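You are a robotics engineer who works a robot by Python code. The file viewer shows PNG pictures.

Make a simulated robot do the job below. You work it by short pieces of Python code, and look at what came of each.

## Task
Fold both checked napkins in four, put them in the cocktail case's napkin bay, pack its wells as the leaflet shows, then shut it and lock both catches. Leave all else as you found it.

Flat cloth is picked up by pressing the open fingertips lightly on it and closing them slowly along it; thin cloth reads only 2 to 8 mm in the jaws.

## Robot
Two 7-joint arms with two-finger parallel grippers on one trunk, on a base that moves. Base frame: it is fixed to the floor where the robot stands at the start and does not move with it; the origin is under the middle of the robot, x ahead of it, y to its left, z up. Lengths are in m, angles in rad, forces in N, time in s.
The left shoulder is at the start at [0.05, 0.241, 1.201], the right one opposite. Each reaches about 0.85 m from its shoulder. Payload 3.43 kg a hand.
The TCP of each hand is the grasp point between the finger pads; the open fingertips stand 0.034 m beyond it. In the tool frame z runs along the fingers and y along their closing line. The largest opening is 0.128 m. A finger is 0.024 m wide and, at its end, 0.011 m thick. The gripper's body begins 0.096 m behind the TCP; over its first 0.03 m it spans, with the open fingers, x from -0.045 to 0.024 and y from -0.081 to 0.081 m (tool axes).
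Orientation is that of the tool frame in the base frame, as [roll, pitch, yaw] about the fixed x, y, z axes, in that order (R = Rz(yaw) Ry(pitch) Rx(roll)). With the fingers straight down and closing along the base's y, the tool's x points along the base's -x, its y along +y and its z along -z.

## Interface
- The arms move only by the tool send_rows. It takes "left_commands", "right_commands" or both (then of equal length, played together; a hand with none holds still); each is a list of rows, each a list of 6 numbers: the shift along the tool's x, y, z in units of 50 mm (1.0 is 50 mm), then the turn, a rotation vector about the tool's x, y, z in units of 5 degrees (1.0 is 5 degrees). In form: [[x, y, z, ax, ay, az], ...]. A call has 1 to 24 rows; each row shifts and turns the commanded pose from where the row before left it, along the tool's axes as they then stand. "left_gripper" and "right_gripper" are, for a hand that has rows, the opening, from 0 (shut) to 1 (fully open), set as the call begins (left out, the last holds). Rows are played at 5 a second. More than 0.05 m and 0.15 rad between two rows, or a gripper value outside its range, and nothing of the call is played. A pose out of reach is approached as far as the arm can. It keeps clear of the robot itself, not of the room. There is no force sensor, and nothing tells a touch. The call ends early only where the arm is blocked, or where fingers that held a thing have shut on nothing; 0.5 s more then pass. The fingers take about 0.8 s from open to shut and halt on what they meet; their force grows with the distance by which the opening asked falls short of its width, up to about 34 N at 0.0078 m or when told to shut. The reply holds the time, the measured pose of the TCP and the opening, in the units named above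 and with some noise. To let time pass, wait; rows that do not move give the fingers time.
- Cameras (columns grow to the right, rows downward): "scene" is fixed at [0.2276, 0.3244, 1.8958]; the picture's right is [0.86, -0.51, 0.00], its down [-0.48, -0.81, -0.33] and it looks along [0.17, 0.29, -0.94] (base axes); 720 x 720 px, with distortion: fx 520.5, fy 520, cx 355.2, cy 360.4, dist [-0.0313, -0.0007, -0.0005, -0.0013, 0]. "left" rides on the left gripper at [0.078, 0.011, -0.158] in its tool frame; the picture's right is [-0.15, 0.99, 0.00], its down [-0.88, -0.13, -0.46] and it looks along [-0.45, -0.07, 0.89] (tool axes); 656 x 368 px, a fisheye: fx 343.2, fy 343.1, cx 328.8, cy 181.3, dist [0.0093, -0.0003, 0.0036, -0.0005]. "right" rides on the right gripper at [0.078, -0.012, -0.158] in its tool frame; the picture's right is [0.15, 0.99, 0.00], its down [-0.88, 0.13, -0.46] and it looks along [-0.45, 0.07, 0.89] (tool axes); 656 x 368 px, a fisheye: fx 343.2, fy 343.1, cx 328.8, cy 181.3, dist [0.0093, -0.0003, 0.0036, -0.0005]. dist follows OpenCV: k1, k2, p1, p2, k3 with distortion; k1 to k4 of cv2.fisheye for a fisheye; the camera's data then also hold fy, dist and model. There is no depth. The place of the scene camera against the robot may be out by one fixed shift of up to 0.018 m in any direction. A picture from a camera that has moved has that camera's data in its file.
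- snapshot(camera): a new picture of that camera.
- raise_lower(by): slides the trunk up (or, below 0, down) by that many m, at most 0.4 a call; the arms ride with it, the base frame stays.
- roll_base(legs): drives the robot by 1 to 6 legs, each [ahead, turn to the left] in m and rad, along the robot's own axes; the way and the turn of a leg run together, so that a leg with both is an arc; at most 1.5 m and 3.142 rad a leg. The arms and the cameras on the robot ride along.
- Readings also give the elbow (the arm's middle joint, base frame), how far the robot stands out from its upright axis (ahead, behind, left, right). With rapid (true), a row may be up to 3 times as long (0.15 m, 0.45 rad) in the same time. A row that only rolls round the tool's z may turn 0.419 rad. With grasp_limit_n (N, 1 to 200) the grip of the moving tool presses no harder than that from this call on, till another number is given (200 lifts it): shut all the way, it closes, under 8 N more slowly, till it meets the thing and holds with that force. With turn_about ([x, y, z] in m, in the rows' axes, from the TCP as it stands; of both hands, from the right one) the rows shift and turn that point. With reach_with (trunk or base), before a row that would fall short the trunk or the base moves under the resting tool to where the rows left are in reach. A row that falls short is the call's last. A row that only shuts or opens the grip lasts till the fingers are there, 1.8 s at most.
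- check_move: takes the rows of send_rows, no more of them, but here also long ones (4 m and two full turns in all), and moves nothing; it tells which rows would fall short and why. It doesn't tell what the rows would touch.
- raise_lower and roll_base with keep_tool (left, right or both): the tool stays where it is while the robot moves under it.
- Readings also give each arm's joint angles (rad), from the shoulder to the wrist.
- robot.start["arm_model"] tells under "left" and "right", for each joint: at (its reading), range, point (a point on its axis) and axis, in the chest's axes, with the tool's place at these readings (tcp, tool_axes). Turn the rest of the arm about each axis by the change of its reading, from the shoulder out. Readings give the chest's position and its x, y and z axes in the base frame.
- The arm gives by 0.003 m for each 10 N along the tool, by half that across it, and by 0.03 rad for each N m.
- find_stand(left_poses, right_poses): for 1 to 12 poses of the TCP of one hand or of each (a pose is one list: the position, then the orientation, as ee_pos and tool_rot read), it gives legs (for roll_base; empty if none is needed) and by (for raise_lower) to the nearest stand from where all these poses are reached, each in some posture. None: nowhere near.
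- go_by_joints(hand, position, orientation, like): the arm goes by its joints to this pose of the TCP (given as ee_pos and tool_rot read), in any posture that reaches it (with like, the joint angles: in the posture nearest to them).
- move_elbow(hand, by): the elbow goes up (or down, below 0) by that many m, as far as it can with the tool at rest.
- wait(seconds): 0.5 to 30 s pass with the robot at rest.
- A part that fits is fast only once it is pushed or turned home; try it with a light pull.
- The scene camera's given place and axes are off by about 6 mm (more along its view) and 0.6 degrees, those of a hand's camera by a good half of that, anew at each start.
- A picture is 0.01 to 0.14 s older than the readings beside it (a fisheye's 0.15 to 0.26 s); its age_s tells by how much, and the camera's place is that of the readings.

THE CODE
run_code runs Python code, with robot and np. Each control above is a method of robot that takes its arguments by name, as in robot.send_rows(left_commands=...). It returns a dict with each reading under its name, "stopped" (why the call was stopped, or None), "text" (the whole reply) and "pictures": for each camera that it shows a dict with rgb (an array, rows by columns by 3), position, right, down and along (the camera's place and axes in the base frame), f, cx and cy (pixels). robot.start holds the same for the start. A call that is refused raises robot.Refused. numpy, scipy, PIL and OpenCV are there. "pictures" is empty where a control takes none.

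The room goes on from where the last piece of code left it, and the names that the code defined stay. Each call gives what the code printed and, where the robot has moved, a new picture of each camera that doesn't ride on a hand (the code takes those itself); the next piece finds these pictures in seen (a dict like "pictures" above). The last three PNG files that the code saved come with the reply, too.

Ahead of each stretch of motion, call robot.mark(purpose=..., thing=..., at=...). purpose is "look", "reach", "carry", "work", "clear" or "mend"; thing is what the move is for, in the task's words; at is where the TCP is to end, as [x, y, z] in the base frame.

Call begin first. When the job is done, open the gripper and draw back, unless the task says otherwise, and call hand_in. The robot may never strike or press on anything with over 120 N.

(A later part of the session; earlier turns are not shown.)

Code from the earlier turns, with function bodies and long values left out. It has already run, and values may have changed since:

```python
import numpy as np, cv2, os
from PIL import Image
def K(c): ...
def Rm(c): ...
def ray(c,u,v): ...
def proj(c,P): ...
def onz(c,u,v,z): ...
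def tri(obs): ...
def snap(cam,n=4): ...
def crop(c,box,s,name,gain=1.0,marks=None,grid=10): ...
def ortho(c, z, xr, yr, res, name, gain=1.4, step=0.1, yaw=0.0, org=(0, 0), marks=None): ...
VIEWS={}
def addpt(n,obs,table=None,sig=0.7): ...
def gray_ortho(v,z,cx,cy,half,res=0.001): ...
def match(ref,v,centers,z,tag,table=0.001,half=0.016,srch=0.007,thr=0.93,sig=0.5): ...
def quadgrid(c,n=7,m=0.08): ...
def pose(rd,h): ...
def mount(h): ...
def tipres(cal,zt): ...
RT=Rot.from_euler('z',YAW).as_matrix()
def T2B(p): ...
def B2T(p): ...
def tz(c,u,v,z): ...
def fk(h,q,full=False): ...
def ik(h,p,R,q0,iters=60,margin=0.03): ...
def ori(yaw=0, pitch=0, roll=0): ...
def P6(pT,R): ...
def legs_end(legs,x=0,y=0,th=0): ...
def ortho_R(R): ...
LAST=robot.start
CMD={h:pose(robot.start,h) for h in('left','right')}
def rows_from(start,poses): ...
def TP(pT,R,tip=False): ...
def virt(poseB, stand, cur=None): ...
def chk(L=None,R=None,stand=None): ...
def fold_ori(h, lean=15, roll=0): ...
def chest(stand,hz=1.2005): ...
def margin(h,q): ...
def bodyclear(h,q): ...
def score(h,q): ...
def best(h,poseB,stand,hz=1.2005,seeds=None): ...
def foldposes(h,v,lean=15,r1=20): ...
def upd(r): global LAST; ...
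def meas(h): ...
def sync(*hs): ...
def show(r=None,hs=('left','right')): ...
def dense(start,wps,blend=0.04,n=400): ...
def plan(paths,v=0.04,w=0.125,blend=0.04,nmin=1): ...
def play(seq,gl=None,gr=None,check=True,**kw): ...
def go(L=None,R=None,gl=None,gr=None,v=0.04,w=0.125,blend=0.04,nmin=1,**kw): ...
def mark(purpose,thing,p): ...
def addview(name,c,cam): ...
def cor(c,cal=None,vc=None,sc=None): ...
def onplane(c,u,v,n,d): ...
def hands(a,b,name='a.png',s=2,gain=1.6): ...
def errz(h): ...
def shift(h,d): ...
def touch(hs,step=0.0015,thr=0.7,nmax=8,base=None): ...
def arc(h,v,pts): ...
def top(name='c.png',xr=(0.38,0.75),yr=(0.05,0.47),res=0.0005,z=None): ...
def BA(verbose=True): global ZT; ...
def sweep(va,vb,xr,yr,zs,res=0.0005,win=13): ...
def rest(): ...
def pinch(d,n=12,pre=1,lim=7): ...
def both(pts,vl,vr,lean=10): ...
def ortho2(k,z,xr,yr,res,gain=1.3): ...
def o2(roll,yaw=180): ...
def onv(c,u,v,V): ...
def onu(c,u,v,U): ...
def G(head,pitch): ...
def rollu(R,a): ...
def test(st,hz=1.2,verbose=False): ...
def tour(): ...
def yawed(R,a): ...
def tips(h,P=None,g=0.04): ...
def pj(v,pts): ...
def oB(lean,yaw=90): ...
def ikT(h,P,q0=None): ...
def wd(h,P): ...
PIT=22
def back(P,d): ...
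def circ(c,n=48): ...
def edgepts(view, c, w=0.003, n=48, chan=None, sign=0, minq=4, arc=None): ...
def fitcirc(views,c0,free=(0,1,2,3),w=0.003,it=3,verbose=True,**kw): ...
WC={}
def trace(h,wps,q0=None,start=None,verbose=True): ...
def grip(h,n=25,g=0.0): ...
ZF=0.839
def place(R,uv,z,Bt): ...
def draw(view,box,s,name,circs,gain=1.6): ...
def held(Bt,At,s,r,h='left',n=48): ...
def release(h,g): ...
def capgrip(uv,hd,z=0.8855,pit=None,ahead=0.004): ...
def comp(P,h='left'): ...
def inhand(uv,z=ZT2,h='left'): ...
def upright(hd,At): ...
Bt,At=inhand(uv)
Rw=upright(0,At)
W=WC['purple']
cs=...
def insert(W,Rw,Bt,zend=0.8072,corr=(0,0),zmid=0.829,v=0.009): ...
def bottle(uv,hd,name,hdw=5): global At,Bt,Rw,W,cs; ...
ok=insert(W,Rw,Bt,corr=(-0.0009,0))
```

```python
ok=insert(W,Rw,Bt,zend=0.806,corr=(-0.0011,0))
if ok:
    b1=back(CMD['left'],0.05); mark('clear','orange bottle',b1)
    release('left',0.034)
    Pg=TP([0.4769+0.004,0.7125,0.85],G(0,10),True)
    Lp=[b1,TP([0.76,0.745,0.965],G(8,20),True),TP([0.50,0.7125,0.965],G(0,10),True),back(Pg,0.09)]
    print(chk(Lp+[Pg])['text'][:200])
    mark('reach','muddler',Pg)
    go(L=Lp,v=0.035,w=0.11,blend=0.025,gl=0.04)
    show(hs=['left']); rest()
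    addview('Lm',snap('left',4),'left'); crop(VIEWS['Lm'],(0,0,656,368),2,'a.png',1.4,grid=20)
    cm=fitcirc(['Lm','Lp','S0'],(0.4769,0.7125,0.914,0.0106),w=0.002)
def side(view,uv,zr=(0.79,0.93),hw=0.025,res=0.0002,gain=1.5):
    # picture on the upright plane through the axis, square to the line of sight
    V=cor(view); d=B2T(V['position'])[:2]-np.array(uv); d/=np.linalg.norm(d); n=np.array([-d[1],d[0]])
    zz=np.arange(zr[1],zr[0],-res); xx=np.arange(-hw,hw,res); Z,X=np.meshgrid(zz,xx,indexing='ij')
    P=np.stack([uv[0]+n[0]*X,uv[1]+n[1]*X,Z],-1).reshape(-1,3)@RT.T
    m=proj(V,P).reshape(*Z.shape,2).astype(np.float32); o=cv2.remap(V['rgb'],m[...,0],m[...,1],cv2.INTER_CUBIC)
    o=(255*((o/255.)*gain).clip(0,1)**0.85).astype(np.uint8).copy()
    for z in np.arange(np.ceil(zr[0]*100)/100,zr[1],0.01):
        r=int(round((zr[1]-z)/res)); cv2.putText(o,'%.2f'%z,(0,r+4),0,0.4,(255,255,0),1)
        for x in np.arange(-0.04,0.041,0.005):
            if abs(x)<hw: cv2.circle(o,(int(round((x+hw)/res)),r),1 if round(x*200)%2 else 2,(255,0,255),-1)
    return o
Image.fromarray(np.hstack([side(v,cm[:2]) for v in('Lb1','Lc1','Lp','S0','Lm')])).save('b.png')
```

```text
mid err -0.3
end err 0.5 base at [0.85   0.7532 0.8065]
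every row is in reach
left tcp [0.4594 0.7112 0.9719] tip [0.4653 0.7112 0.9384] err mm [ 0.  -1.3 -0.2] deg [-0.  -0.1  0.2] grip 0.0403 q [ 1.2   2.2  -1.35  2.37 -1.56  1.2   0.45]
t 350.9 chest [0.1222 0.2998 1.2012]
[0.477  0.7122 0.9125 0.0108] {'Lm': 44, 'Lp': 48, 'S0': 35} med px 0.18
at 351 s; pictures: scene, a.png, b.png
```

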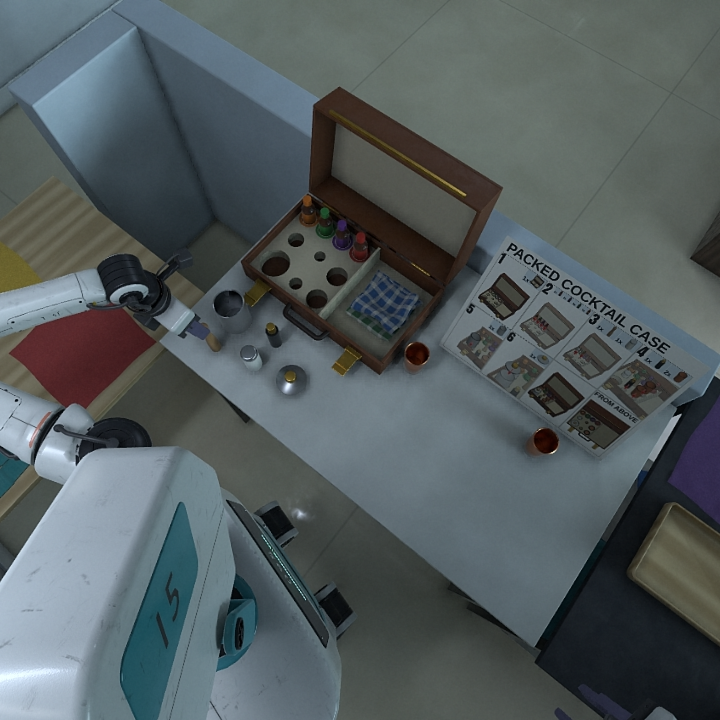

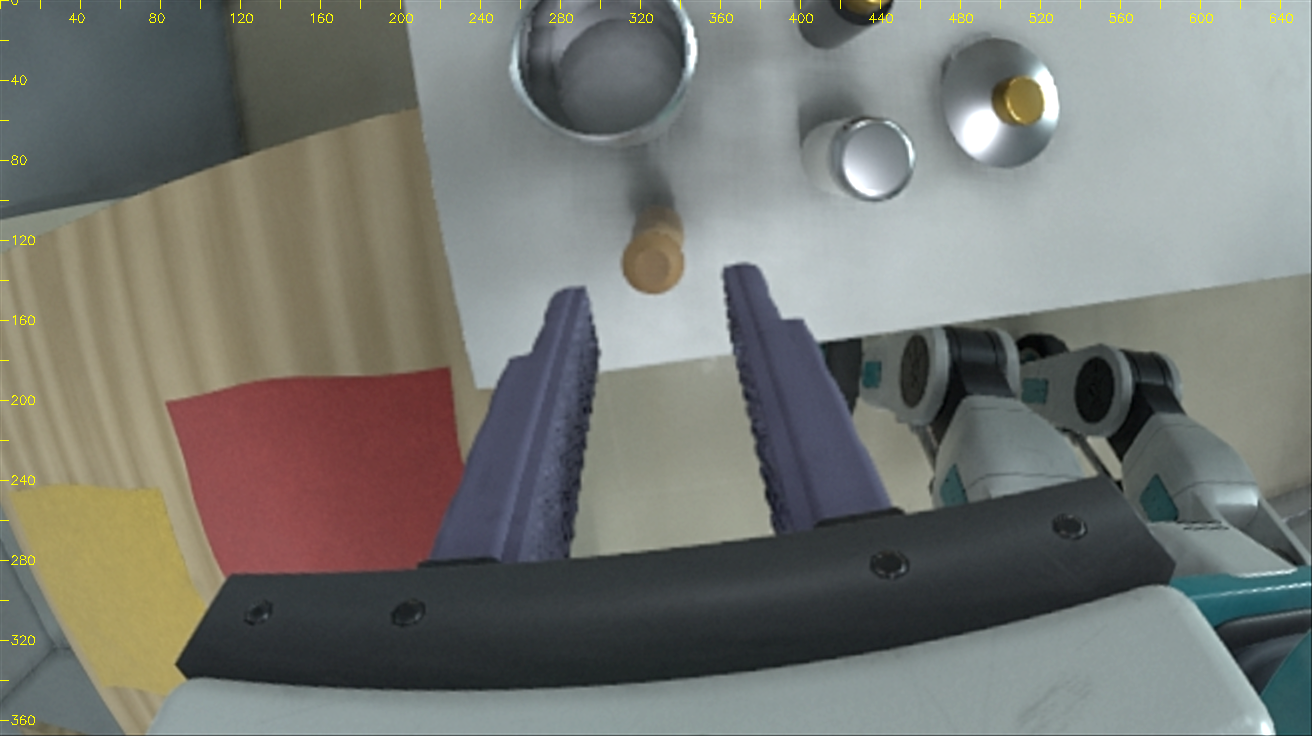

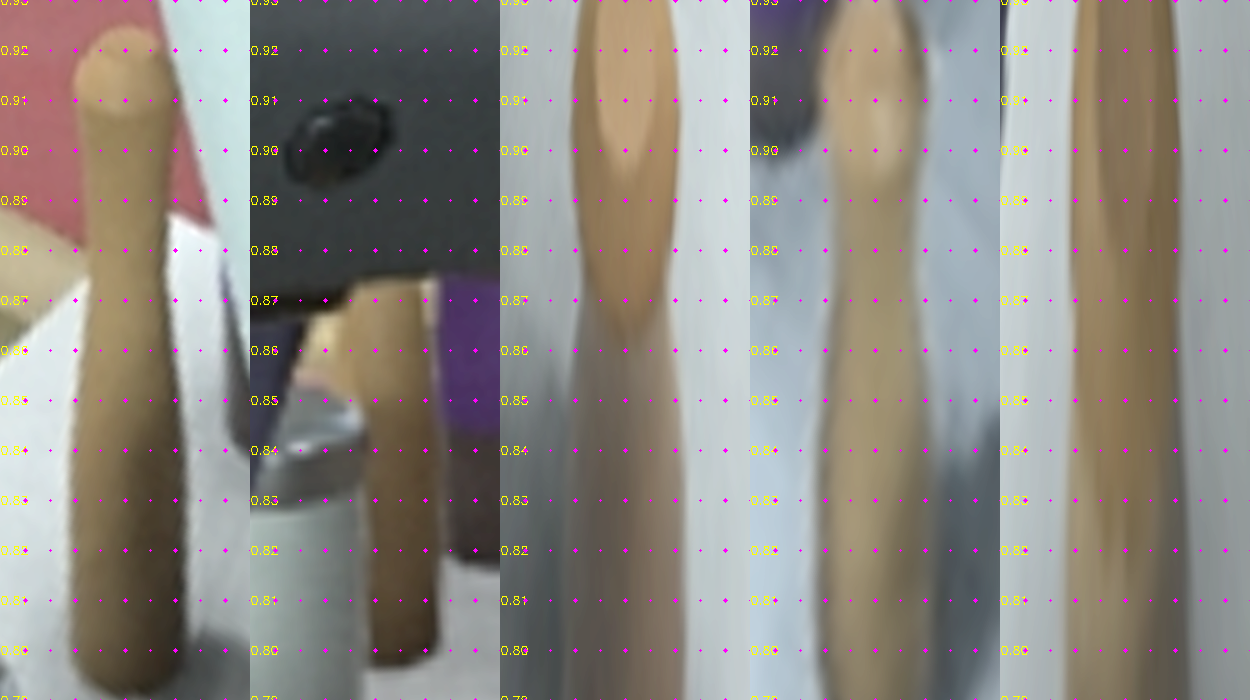

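```python
uv=(0.477,0.7122)
Pg=comp(TP([uv[0]+0.005,uv[1],0.848],G(0,10),True))
go(L=[Pg],v=0.02); show(hs=['left']); grip('left',20)
Bt,At=inhand(uv); Rw=upright(5,At); W=WC['muddler']
wps=[(CMD['left'][0]+[0,0,0.118],CMD['left'][1]),place(upright(3,At),(0.66,0.675),0.912,Bt),place(Rw,W,0.885,Bt),place(Rw,W,0.846,Bt)]
t=chk(wps+[place(Rw,W,0.806,Bt)])['text']; print(t[:200])
def overlay(W,cs,name='a.png',box=(260,70,410,220),s=5.2):
    addview('La',snap('left',4),'left'); addview('S',snap('scene',4),'scene')
    x,y=proj(cor('S'),T2B([*W,ZF]))[0]
    a=draw('La',box,s,None,cs); b=draw('S',(x-39,y-48,x+39,y+30),10,None,cs,1.9); H=min(len(a),len(b)); Image.fromarray(np.hstack([a[:H],b[:H]])).save(name)
if 0.018<LAST['left_grip_width']<0.025 and 'short' not in t:
    mark('carry','muddler',place(Rw,W,0.806,Bt))
    go(L=wps,v=0.03,w=0.11,blend=0.02); show(hs=['left']); rest()
    overlay(W,[(held(Bt,At,0,0.0118),(0,255,255)),(held(Bt,At,0.1145,0.0108),(0,255,0)),(circ((*W,ZF,0.0133)),(255,0,255))])
```

```text
left tcp [0.4763 0.7126 0.8809] tip [0.4822 0.7126 0.8474] err mm [ 0.3 -0.9 -0.7] deg [-0.   0.1  0.2] grip 0.0403 q [ 1.12  2.02 -1.61  2.27 -1.82  0.96  0.57]
t 353.1 chest [0.1223 0.2999 1.2003]
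grip 0.0211 None
base in tool [-0.0133  0.0005  0.0811] axis [ 0.1721  0.0004 -0.9851]
every row is in reach
left tcp [0.786  0.6655 0.9276] tip [0.7917 0.666  0.8941] err mm [ 1.  -0.3 -0.6] deg [-0.   0.2 -0.1] grip 0.0211 q [ 1.24  1.02 -1.14  1.12 -1.85  1.46  0.38]
t 358.6 chest [0.1223 0.2999 1.1997]
at 359 s; pictures: scene, a.png
```

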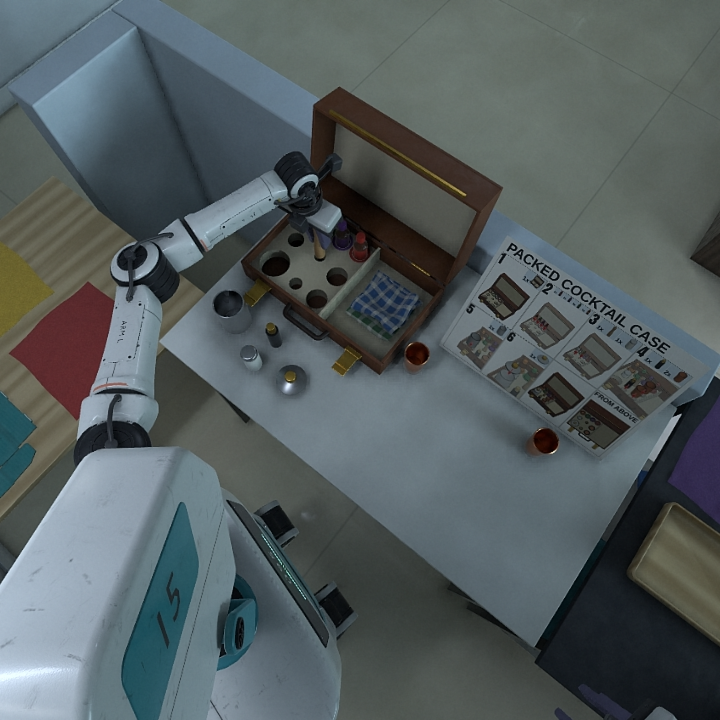

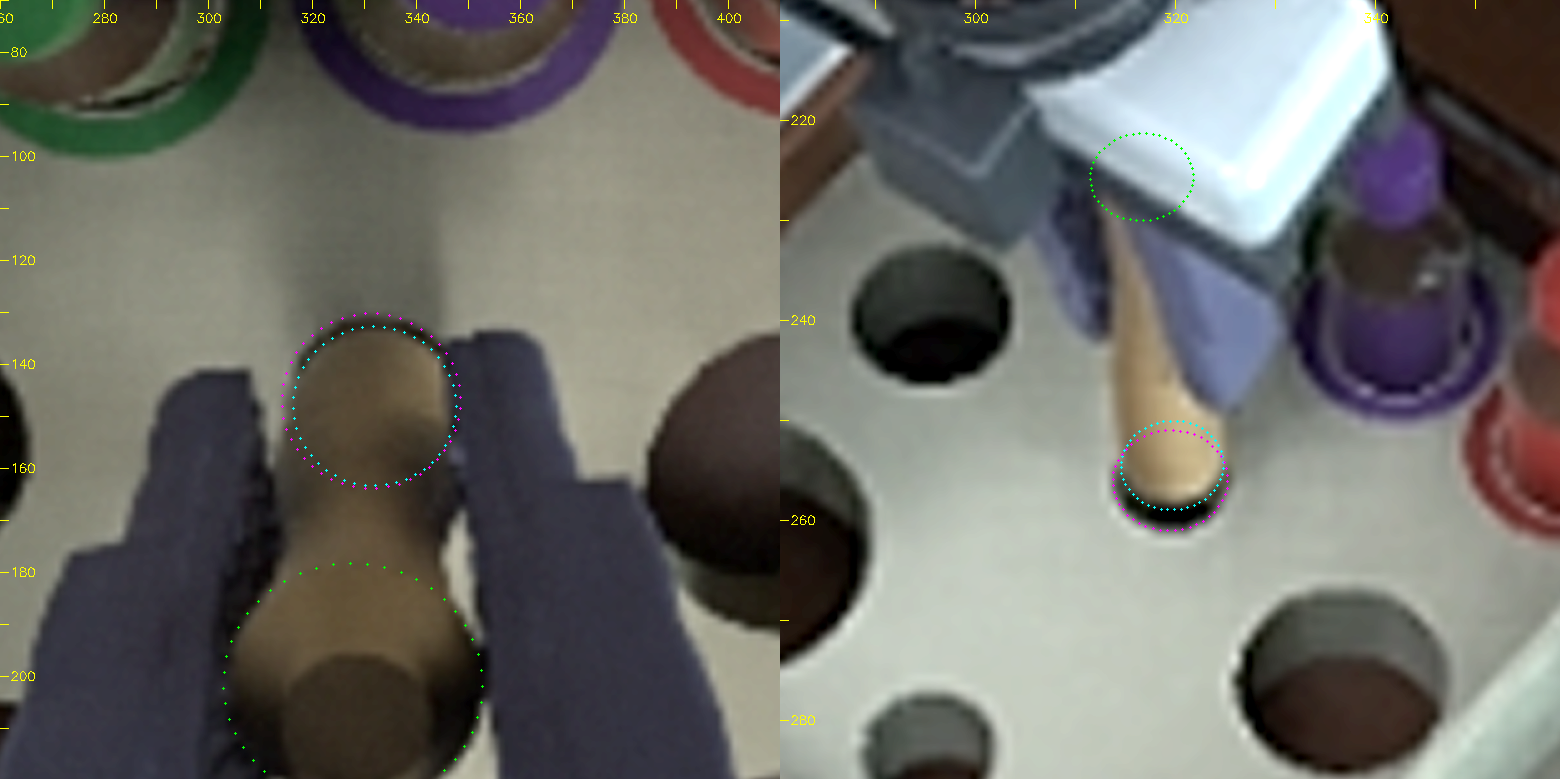

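```python
ok=insert(W,Rw,Bt,zend=0.806,corr=(0.0002,0))
if ok:
    b1=back(CMD['left'],0.10); mark('clear','muddler',b1)
    release('left',0.036)
    go(L=[b1],v=0.025) if False else None
    Pg=TP([0.5022+0.003,0.620-0.001,0.848],G(-20,12),True)
    Lp=[b1,TP([0.72,0.655,0.96],G(0,12),True),TP([0.52,0.62,0.945],G(-20,12),True),back(Pg,0.06)]
    trace('left',Lp+[Pg]); t=chk(Lp+[Pg])['text']; print(t[:200])
    mark('reach','salt shaker',Pg)
    sq=plan({'left':Lp},0.032,0.11,0.02); k=next(i for i,(p,R) in enumerate(sq['left']) if (p+R[:,2]*0.034)[2]>0.94)
    print(k,len(sq['left']))
    play(sq)
    show(hs=['left']); rest()
    addview('Ls',snap('left',4),'left'); crop(VIEWS['Ls'],(0,0,656,368),2,'a.png',1.4,grid=20)
    cs_=fitcirc(['Ls','Lm','Lp','S0'],(0.5022,0.620,0.872,0.016),w=0.002)
    Image.fromarray(np.hstack([side(v,cs_[:2],(0.79,0.90)) for v in('Lb1','Lc1','Lp','S0')]+[side(v,(0.571,0.617),(0.79,0.90)) for v in('Lb1','Lc1','Lr')])).save('b.png')
```

```text
mid err 0.2
end err 0.3 base at [0.7855 0.6659 0.8063]
max e 0.0003 end q [ 1.    1.82 -1.45  2.37 -1.92  0.99  0.55] qmin [ 1.    1.01 -1.45  1.1  -1.92  0.99  0.38] elbow [0.255 0.83  1.233] wrist [0.453 0.638 1.112]
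every row is in reach
3 15
left tcp [0.4863 0.6244 0.9402] tip [0.493  0.6219 0.907 ] err mm [-0.5 -1.3  0.3] deg [-0.1 -0.1  0.2] grip 0.036 q [ 1.08  1.95 -1.32  2.45 -1.71  1.11  0.46]
t 366.5 chest [0.1222 0.2999 1.2013]
[0.5021 0.6205 0.8726 0.016 ] {'Ls': 33, 'Lm': 33, 'Lp': 39, 'S0': 41} med px 0.29
at 367 s; pictures: scene, a.png, b.png
```

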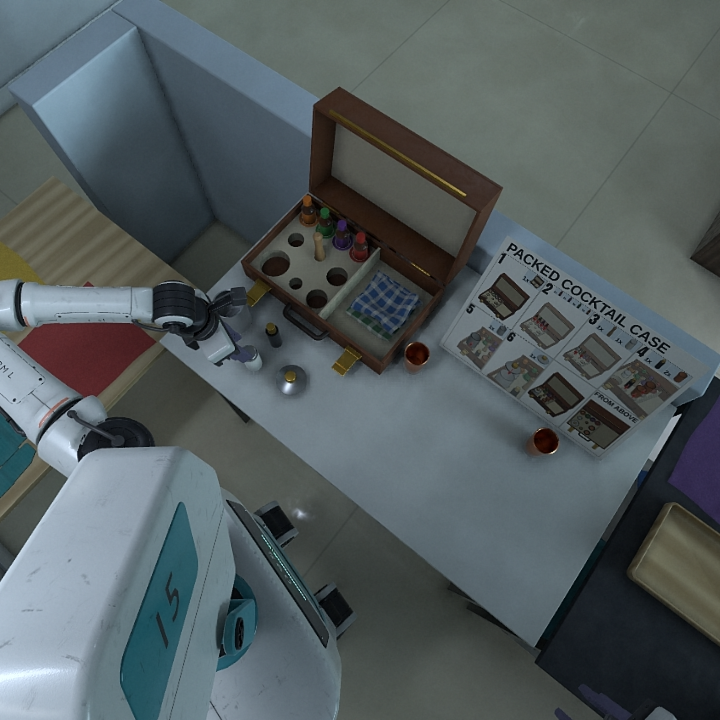

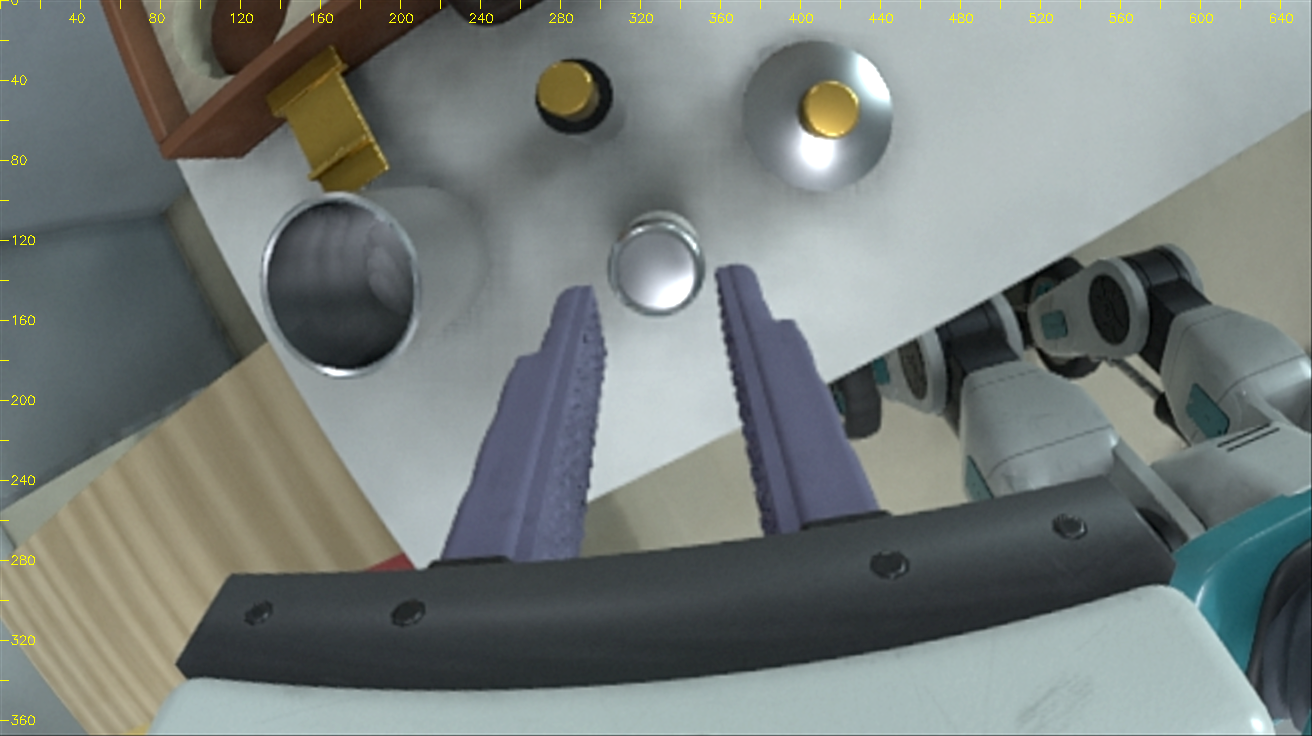

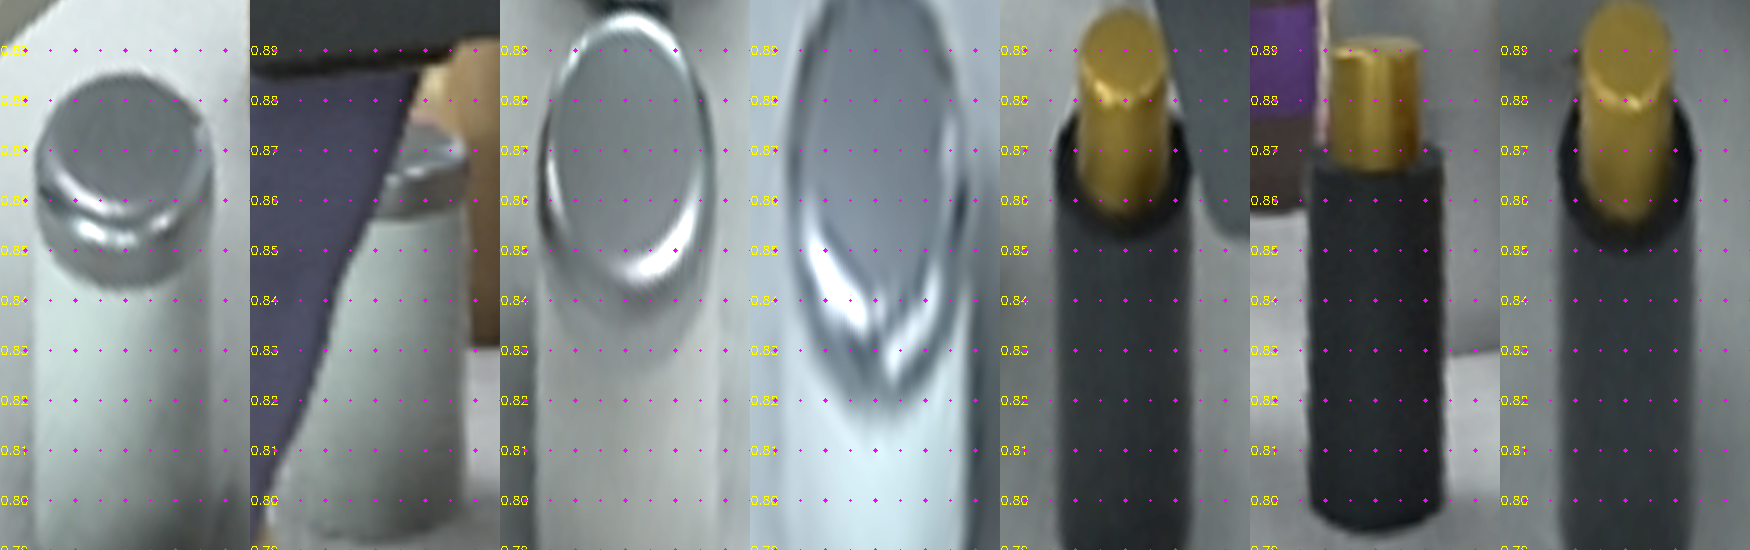

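```python
a=fitcirc(['Ls'],(0.5021,0.6205,0.868,0.0177),free=(0,1,3),w=0.0012,arc=[(70,250)])
uv=(0.5021,0.6205)
Pg=comp(TP([uv[0]+0.003,uv[1]-0.001,0.846],G(-20,12),True))
go(L=[Pg],v=0.011,gl=0.054); show(hs=['left']); grip('left',22)
Bt,At=inhand(uv); Rw=upright(5,At); W=WC['salt']
wps=[(CMD['left'][0]+[0,0,0.11],CMD['left'][1]),place(upright(-5,At),(0.64,0.69),0.912,Bt),place(Rw,(W[0]-0.035,W[1]),0.895,Bt),place(Rw,W,0.878,Bt),place(Rw,W,0.846,Bt)]
t=chk(wps+[place(Rw,W,0.806,Bt)])['text']; print(t[:200])
if 0.03<LAST['left_grip_width']<0.04 and 'short' not in t:
    mark('carry','salt shaker',place(Rw,W,0.806,Bt))
    go(L=wps,v=0.03,w=0.11,blend=0.02); show(hs=['left']); rest()
    overlay(W,[(held(Bt,At,0,0.0177),(0,255,255)),(held(Bt,At,0.069,0.0177),(0,255,0)),(circ((*W,ZF,0.0192)),(255,0,255))])
```

```text
[0.5023 0.6197 0.868  0.0179] {'Ls': 24} med px 0.14
left tcp [0.4992 0.6219 0.8788] tip [0.5058 0.6194 0.8456] err mm [ 0.4 -1.4 -0.1] deg [-0.2 -0.   0.2] grip 0.054 q [ 0.97  1.82 -1.44  2.36 -1.92  0.97  0.56]
t 368.9 chest [0.1224 0.2998 1.2013]
grip 0.0353 None
base in tool [-0.0134  0.0005  0.0791] axis [ 0.2094  0.0016 -0.9778]
every row is in reach
left tcp [0.7819 0.7367 0.9259] tip [0.7888 0.7374 0.8926] err mm [ 0.6 -1.2 -0.3] deg [0.1 0.2 0. ] grip 0.0353 q [ 1.19  1.12 -1.1   1.04 -1.82  1.4   0.22]
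t 374.2 chest [0.1225 0.2999 1.2006]
at 375 s; pictures: scene, a.png
```

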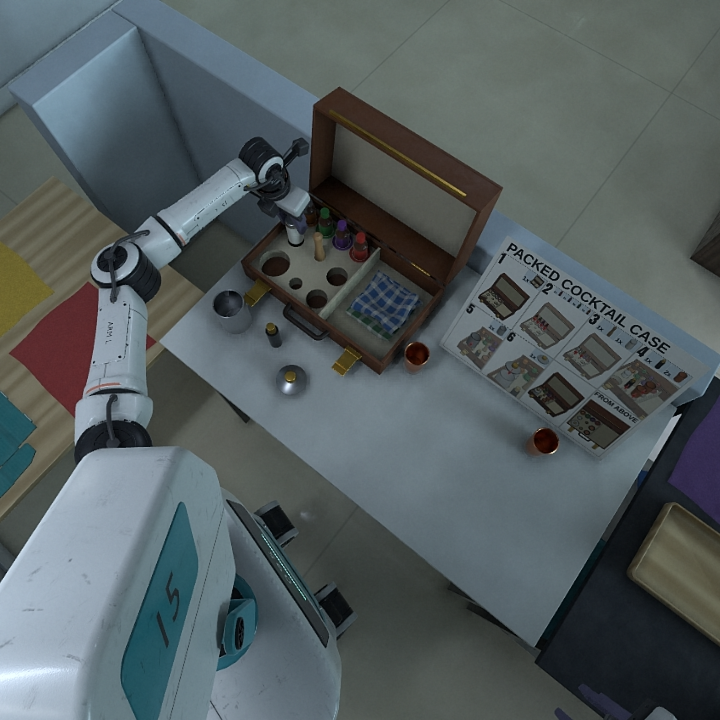

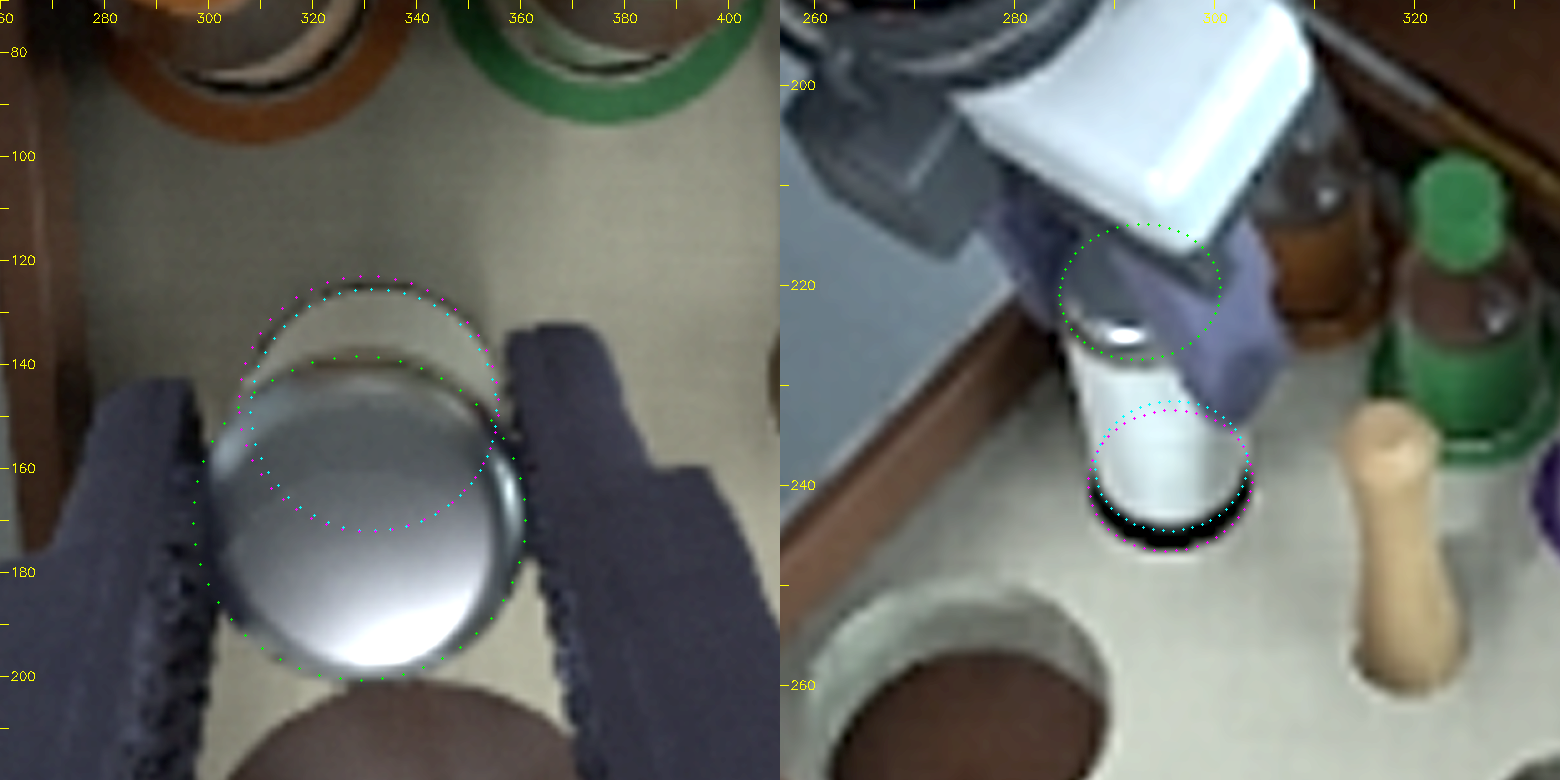

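```python
ok=insert(W,Rw,Bt,zend=0.8058,corr=(-0.0008,0))
if ok:
    b1=back(CMD['left'],0.105); mark('clear','salt shaker',b1)
    release('left',0.046)
    Pg=TP([0.7218+0.002,0.3423-0.001,0.858],G(-25,15),True)
    Lp=[b1,TP([0.73,0.66,0.965],G(0,14),True),TP([0.708,0.40,0.945],G(-25,15),True),back(Pg,0.055)]
    t=chk(Lp+[Pg])['text']; print(t[:200])
    mark('reach','copper cup',Pg)
    sq=plan({'left':Lp},0.032,0.11,0.02); k=next(i for i,(p,R) in enumerate(sq['left']) if (p+R[:,2]*0.034)[2]>0.94)
    play(sq)
    show(hs=['left']); rest()
    addview('Lk',snap('left',4),'left'); crop(VIEWS['Lk'],(0,0,656,368),2,'a.png',1.4,grid=20)
    c1=fitcirc(['Lk','Lb0','S0'],(0.7218,0.3423,0.870,0.026),w=0.002)
    c2=fitcirc(['Lg','Lo','S0'],(0.738,0.030,0.870,0.026),w=0.003)
    Image.fromarray(np.hstack([side(v,c1[:2],(0.78,0.90),0.035,0.00025) for v in('Lb0','S0')]+[side(v,c2[:2],(0.78,0.90),0.035,0.00025) for v in('Lo','S0')])).save('b.png')
    draw('Lk',(270,70,400,190),6,'c.png',[(circ(c1),(255,255,0))],1.3)
```

```text
mid err -0.2
end err 0.5 base at [0.7842 0.7386 0.8063]
every row is in reach
left tcp [0.7044 0.3502 0.9439] tip [0.7124 0.3465 0.9111] err mm [ 1.5 -0.9 -0.1] deg [ 0.  -0.   0.1] grip 0.0463 q [ 1.25  0.67 -1.21  1.63 -1.98  1.54  0.69]
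t 381.8 chest [0.1223 0.2998 1.2   ]
[0.7219 0.3421 0.8733 0.0252] {'Lk': 33, 'Lb0': 32, 'S0': 33} med px 0.38
[0.7339 0.0329 0.8728 0.0248] {'Lg': 42, 'Lo': 30, 'S0': 47} med px 0.31
at 382 s; pictures: scene, a.png, b.png, c.png
```

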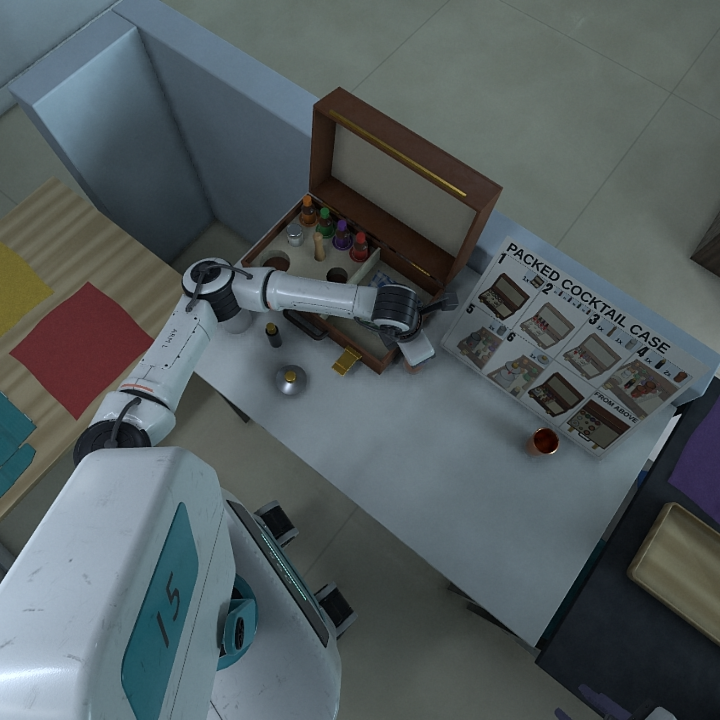

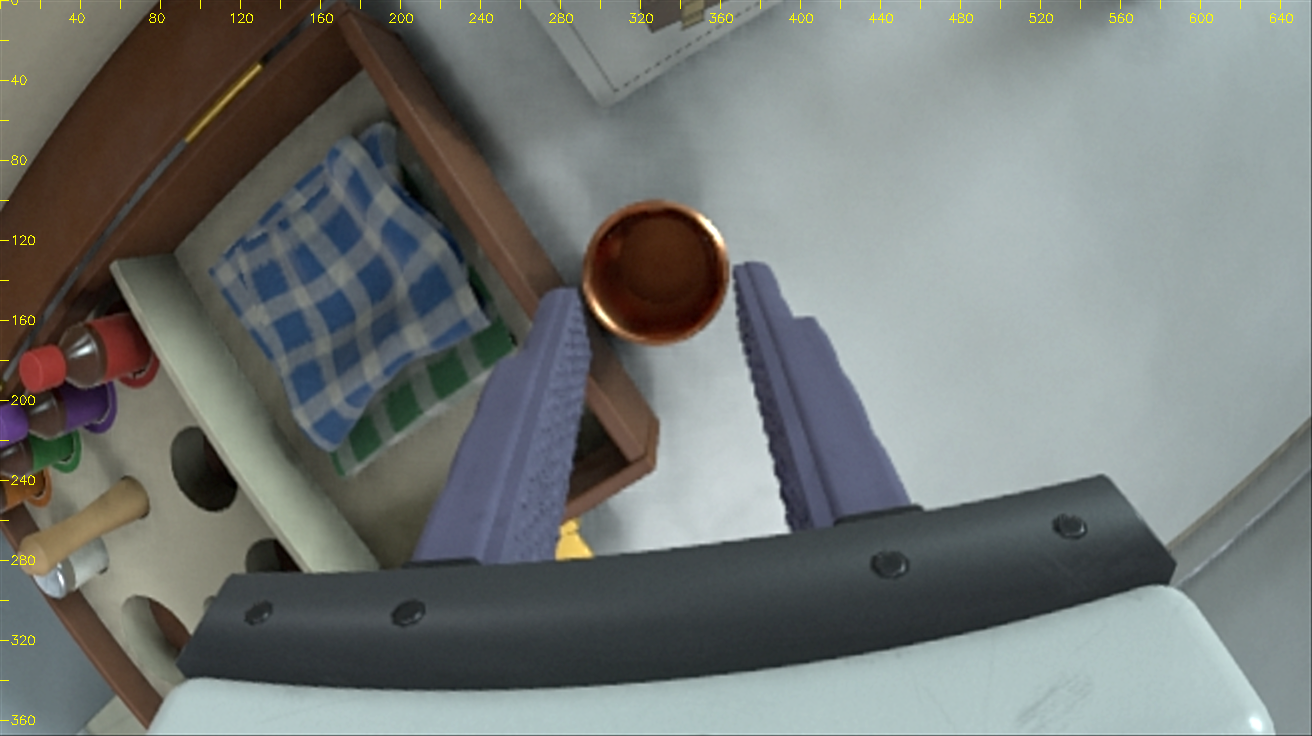

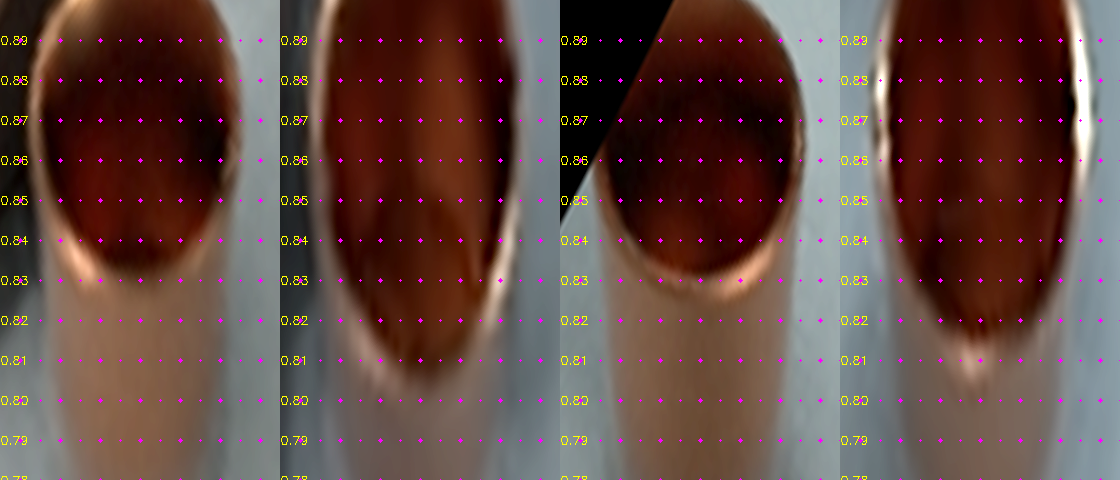

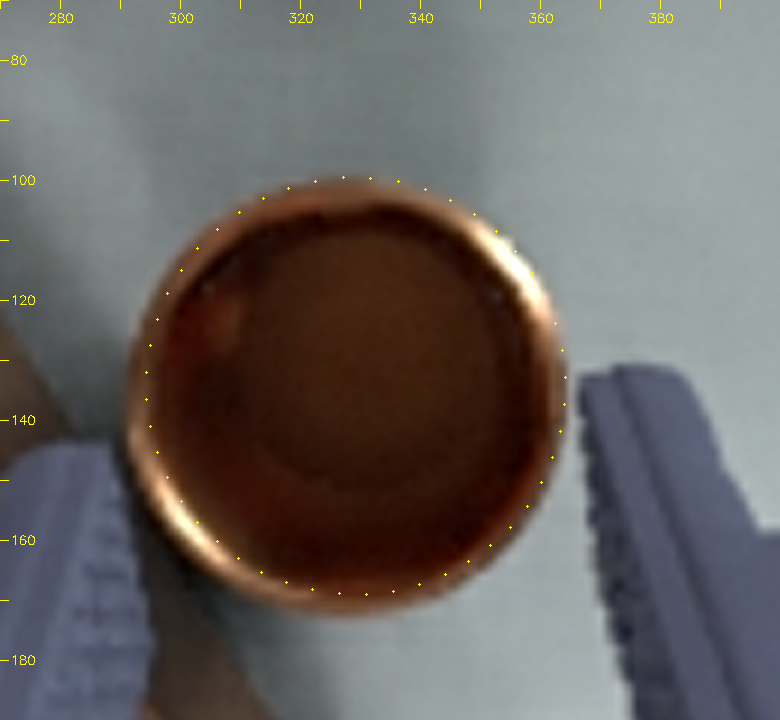

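```python
uv=tz(cor('Lk'),327.7,136.0,0.8725)[:2]; print(uv, np.linalg.norm(tz(cor('Lk'),364.4,136.0,0.8725)[:2]-uv))
hd=-25; f=np.array([np.cos(np.radians(hd)),np.sin(np.radians(hd))])
Pg=comp(TP([*(uv+0.003*f),0.8595],G(hd,15),True))
go(L=[Pg],v=0.009,gl=0.065); show(hs=['left']); grip('left',15)
Bt,At=inhand(uv); Rw=upright(0,At); W=WC['cup']
wps=[(CMD['left'][0]+[0,0,0.09],CMD['left'][1]),place(upright(-10,At),(0.755,0.50),0.89,Bt),place(Rw,W,0.882,Bt),place(Rw,W,0.846,Bt)]
t=chk(wps+[place(Rw,W,0.806,Bt)])['text']; print(t[:200])
if 0.046<LAST['left_grip_width']<0.057 and 'short' not in t:
    mark('carry','copper cup',place(Rw,W,0.806,Bt))
    go(L=wps,v=0.024,w=0.11,blend=0.02); show(hs=['left']); rest()
    overlay(W,[(held(Bt,At,0,0.0215),(0,255,255)),(held(Bt,At,0.074,0.0265),(0,255,0)),(circ((*W,ZF,0.0242)),(255,0,255))],box=(255,80,405,230))
```

```text
[0.7215 0.3436] 0.026430103610602253
left tcp [0.7147 0.3465 0.8998] tip [0.7229 0.343  0.867 ] err mm [-0.2 -0.5  7.4] deg [ 0.4 -0.3  0.2] grip 0.065 q [ 1.18  0.63 -1.24  1.55 -2.05  1.45  0.66]
t 384.1 chest [0.1206 0.2998 1.2003]
grip 0.0506 None
base in tool [-0.0189  0.0001  0.0929] axis [ 0.259   0.0035 -0.9659]
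every row is in reach
left tcp [0.7653 0.6015 0.9408] tip [0.7741 0.6017 0.9079] err mm [0.9 0.  0.2] deg [0.2 0.1 0.2] grip 0.0506 q [ 1.17  1.07 -1.09  1.44 -1.92  1.45  0.56]
t 389.8 chest [0.1223 0.2999 1.2   ]
at 390 s; pictures: scene, a.png
```

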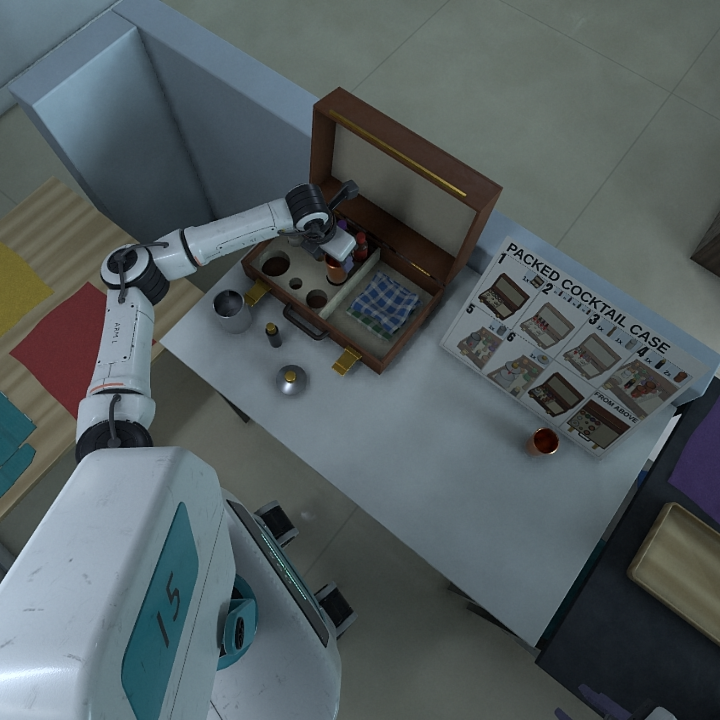

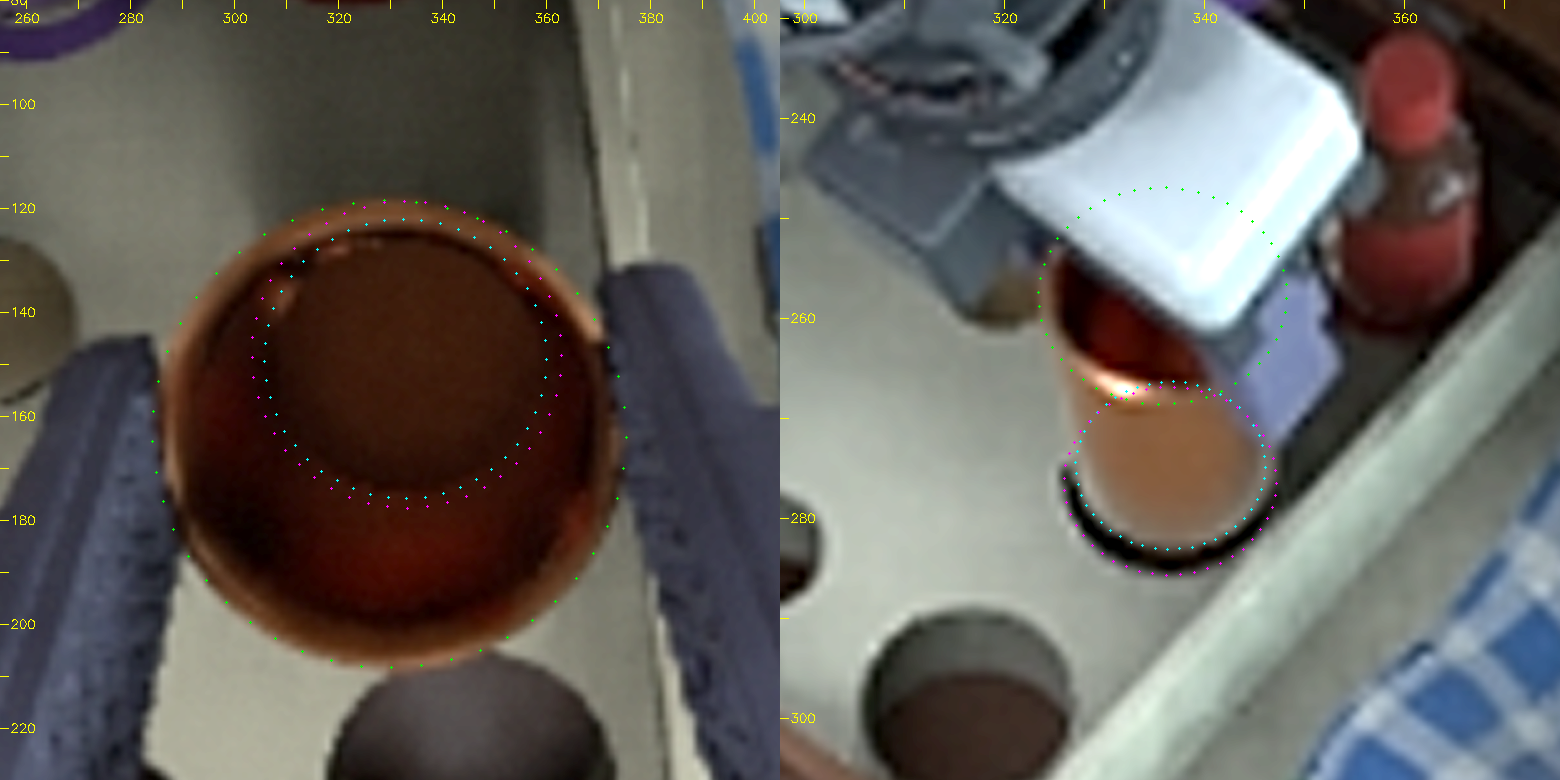

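```python
ok=insert(W,Rw,Bt,zend=0.8065,corr=(-0.0005,0))
if ok:
    b1=back(CMD['left'],0.075); mark('clear','copper cup',b1)
    release('left',0.061)
    hd=-46; f=np.array([np.cos(np.radians(hd)),np.sin(np.radians(hd))]); uv=np.array([0.7337,0.0335])
    Pg=TP([*(uv+0.004*f),0.858],G(hd,30),True)
    Lp=[b1,TP([0.735,0.50,0.95],G(-12,18),True),TP([0.695,0.10,0.93],G(hd,30),True),back(Pg,0.055)]
    t=chk(Lp+[Pg,(Pg[0]+[0,0,0.03],Pg[1])])['text']; print(t[:200])
    mark('reach','copper cup',Pg)
    go(L=Lp,v=0.035,w=0.11,blend=0.025)
    show(hs=['left']); rest()
    addview('Lk2',snap('left',4),'left'); crop(VIEWS['Lk2'],(0,0,656,368),2,'a.png',1.4,grid=20)
    c2=fitcirc(['Lk2'],(*uv,0.8725,0.0264),free=(0,1,3),w=0.002,chan=(-1,0,1))
    draw('Lk2',(270,70,400,190),6,'c.png',[(circ(c2),(255,255,0))],1.3)
```

```text
mid err 0.3
end err 0.1 base at [0.7695 0.6015 0.8066]
every row is in reach
left tcp [0.7073 0.0616 0.9355] tip [0.719  0.0495 0.906 ] err mm [ 1.7 -1.   0.4] deg [0.  0.3 0.3] grip 0.0607 q [ 1.3  -0.03 -1.31  1.03 -2.17  1.18  0.48]
t 397.7 chest [0.1223 0.2998 1.2008]
[0.7347 0.0339 0.8725 0.0264] {'Lk2': 48} med px 0.20
at 398 s; pictures: scene, a.png, c.png
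```

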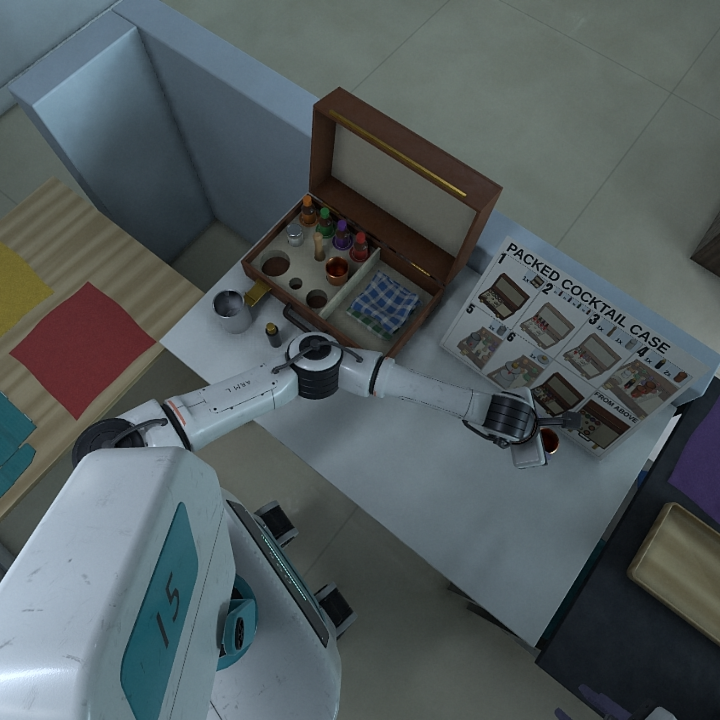

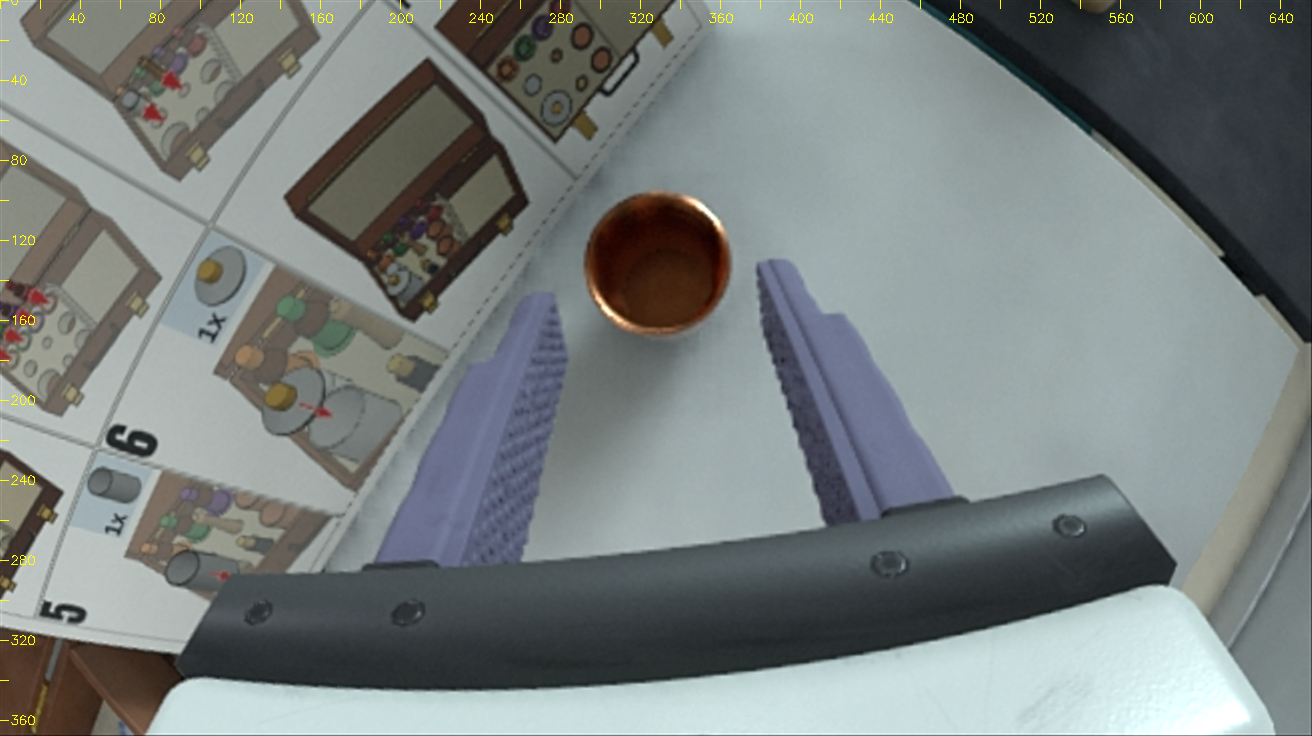

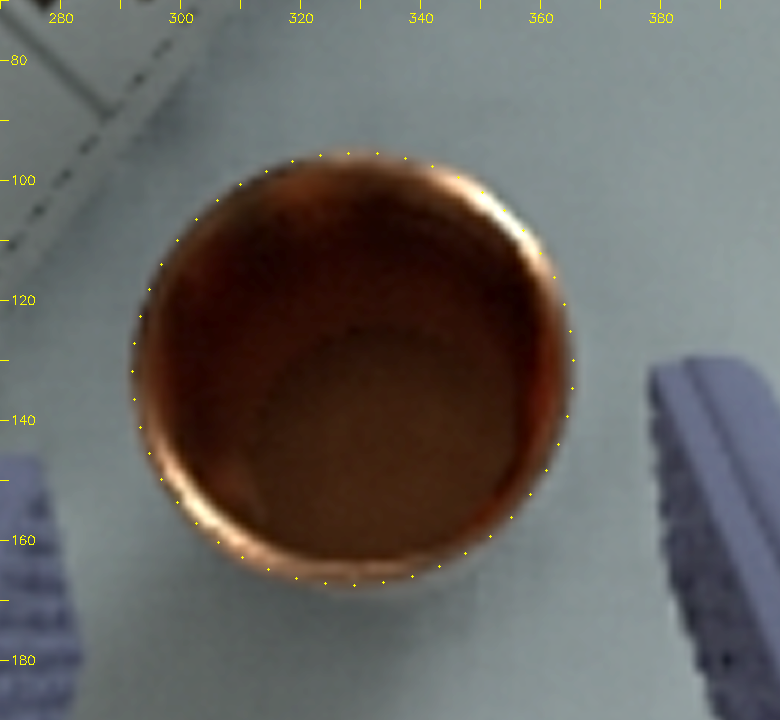

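```python
uv=np.array([0.7347,0.0339])
Pg=comp(TP([*(uv+0.006*f),0.8605],G(hd,30),True))
go(L=[Pg],v=0.011,gl=0.066); show(hs=['left']); assert abs(errz('left'))<2; grip('left',15)
Bt,At=inhand(uv); Rw=upright(-10,At); W=WC['cup2']
wps=[(CMD['left'][0]+T2B([-0.005,0.01,0.075]),CMD['left'][1]),place(upright(-25,At),(0.70,0.35),0.895,Bt),place(Rw,(W[0],W[1]-0.05),0.89,Bt),place(Rw,W,0.88,Bt),place(Rw,W,0.846,Bt)]
t=chk(wps+[place(Rw,W,0.806,Bt)])['text']; print(t[:200])
if 0.046<LAST['left_grip_width']<0.057 and 'short' not in t:
    mark('carry','copper cup',place(Rw,W,0.806,Bt))
    go(L=wps,v=0.028,w=0.11,blend=0.02); show(hs=['left']); rest()
    overlay(W,[(held(Bt,At,0,0.0215),(0,255,255)),(held(Bt,At,0.074,0.0265),(0,255,0)),(circ((*W,ZF,0.0242)),(255,0,255))],box=(255,80,405,230))
```

```text
left tcp [0.7272 0.0415 0.8894] tip [0.7389 0.0293 0.8599] err mm [ 1.7 -1.1 -0.3] deg [-0.1  0.2  0.2] grip 0.0658 q [ 1.26 -0.17 -1.32  0.72 -2.16  1.03  0.35]
t 400.1 chest [0.1223 0.2999 1.2008]
grip 0.0523 None
base in tool [-0.0356 -0.0002  0.0849] axis [ 0.4986  0.0031 -0.8668]
every row is in reach
left tcp [0.6875 0.6025 0.9363] tip [0.7043 0.5995 0.9069] err mm [ 0.8 -0.6 -1. ] deg [-0.  -0.2  0. ] grip 0.0523 q [ 0.95  1.49 -1.12  2.   -2.02  1.01  0.69]
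t 407.2 chest [0.1224 0.3    1.2008]
at 408 s; pictures: scene, a.png
```

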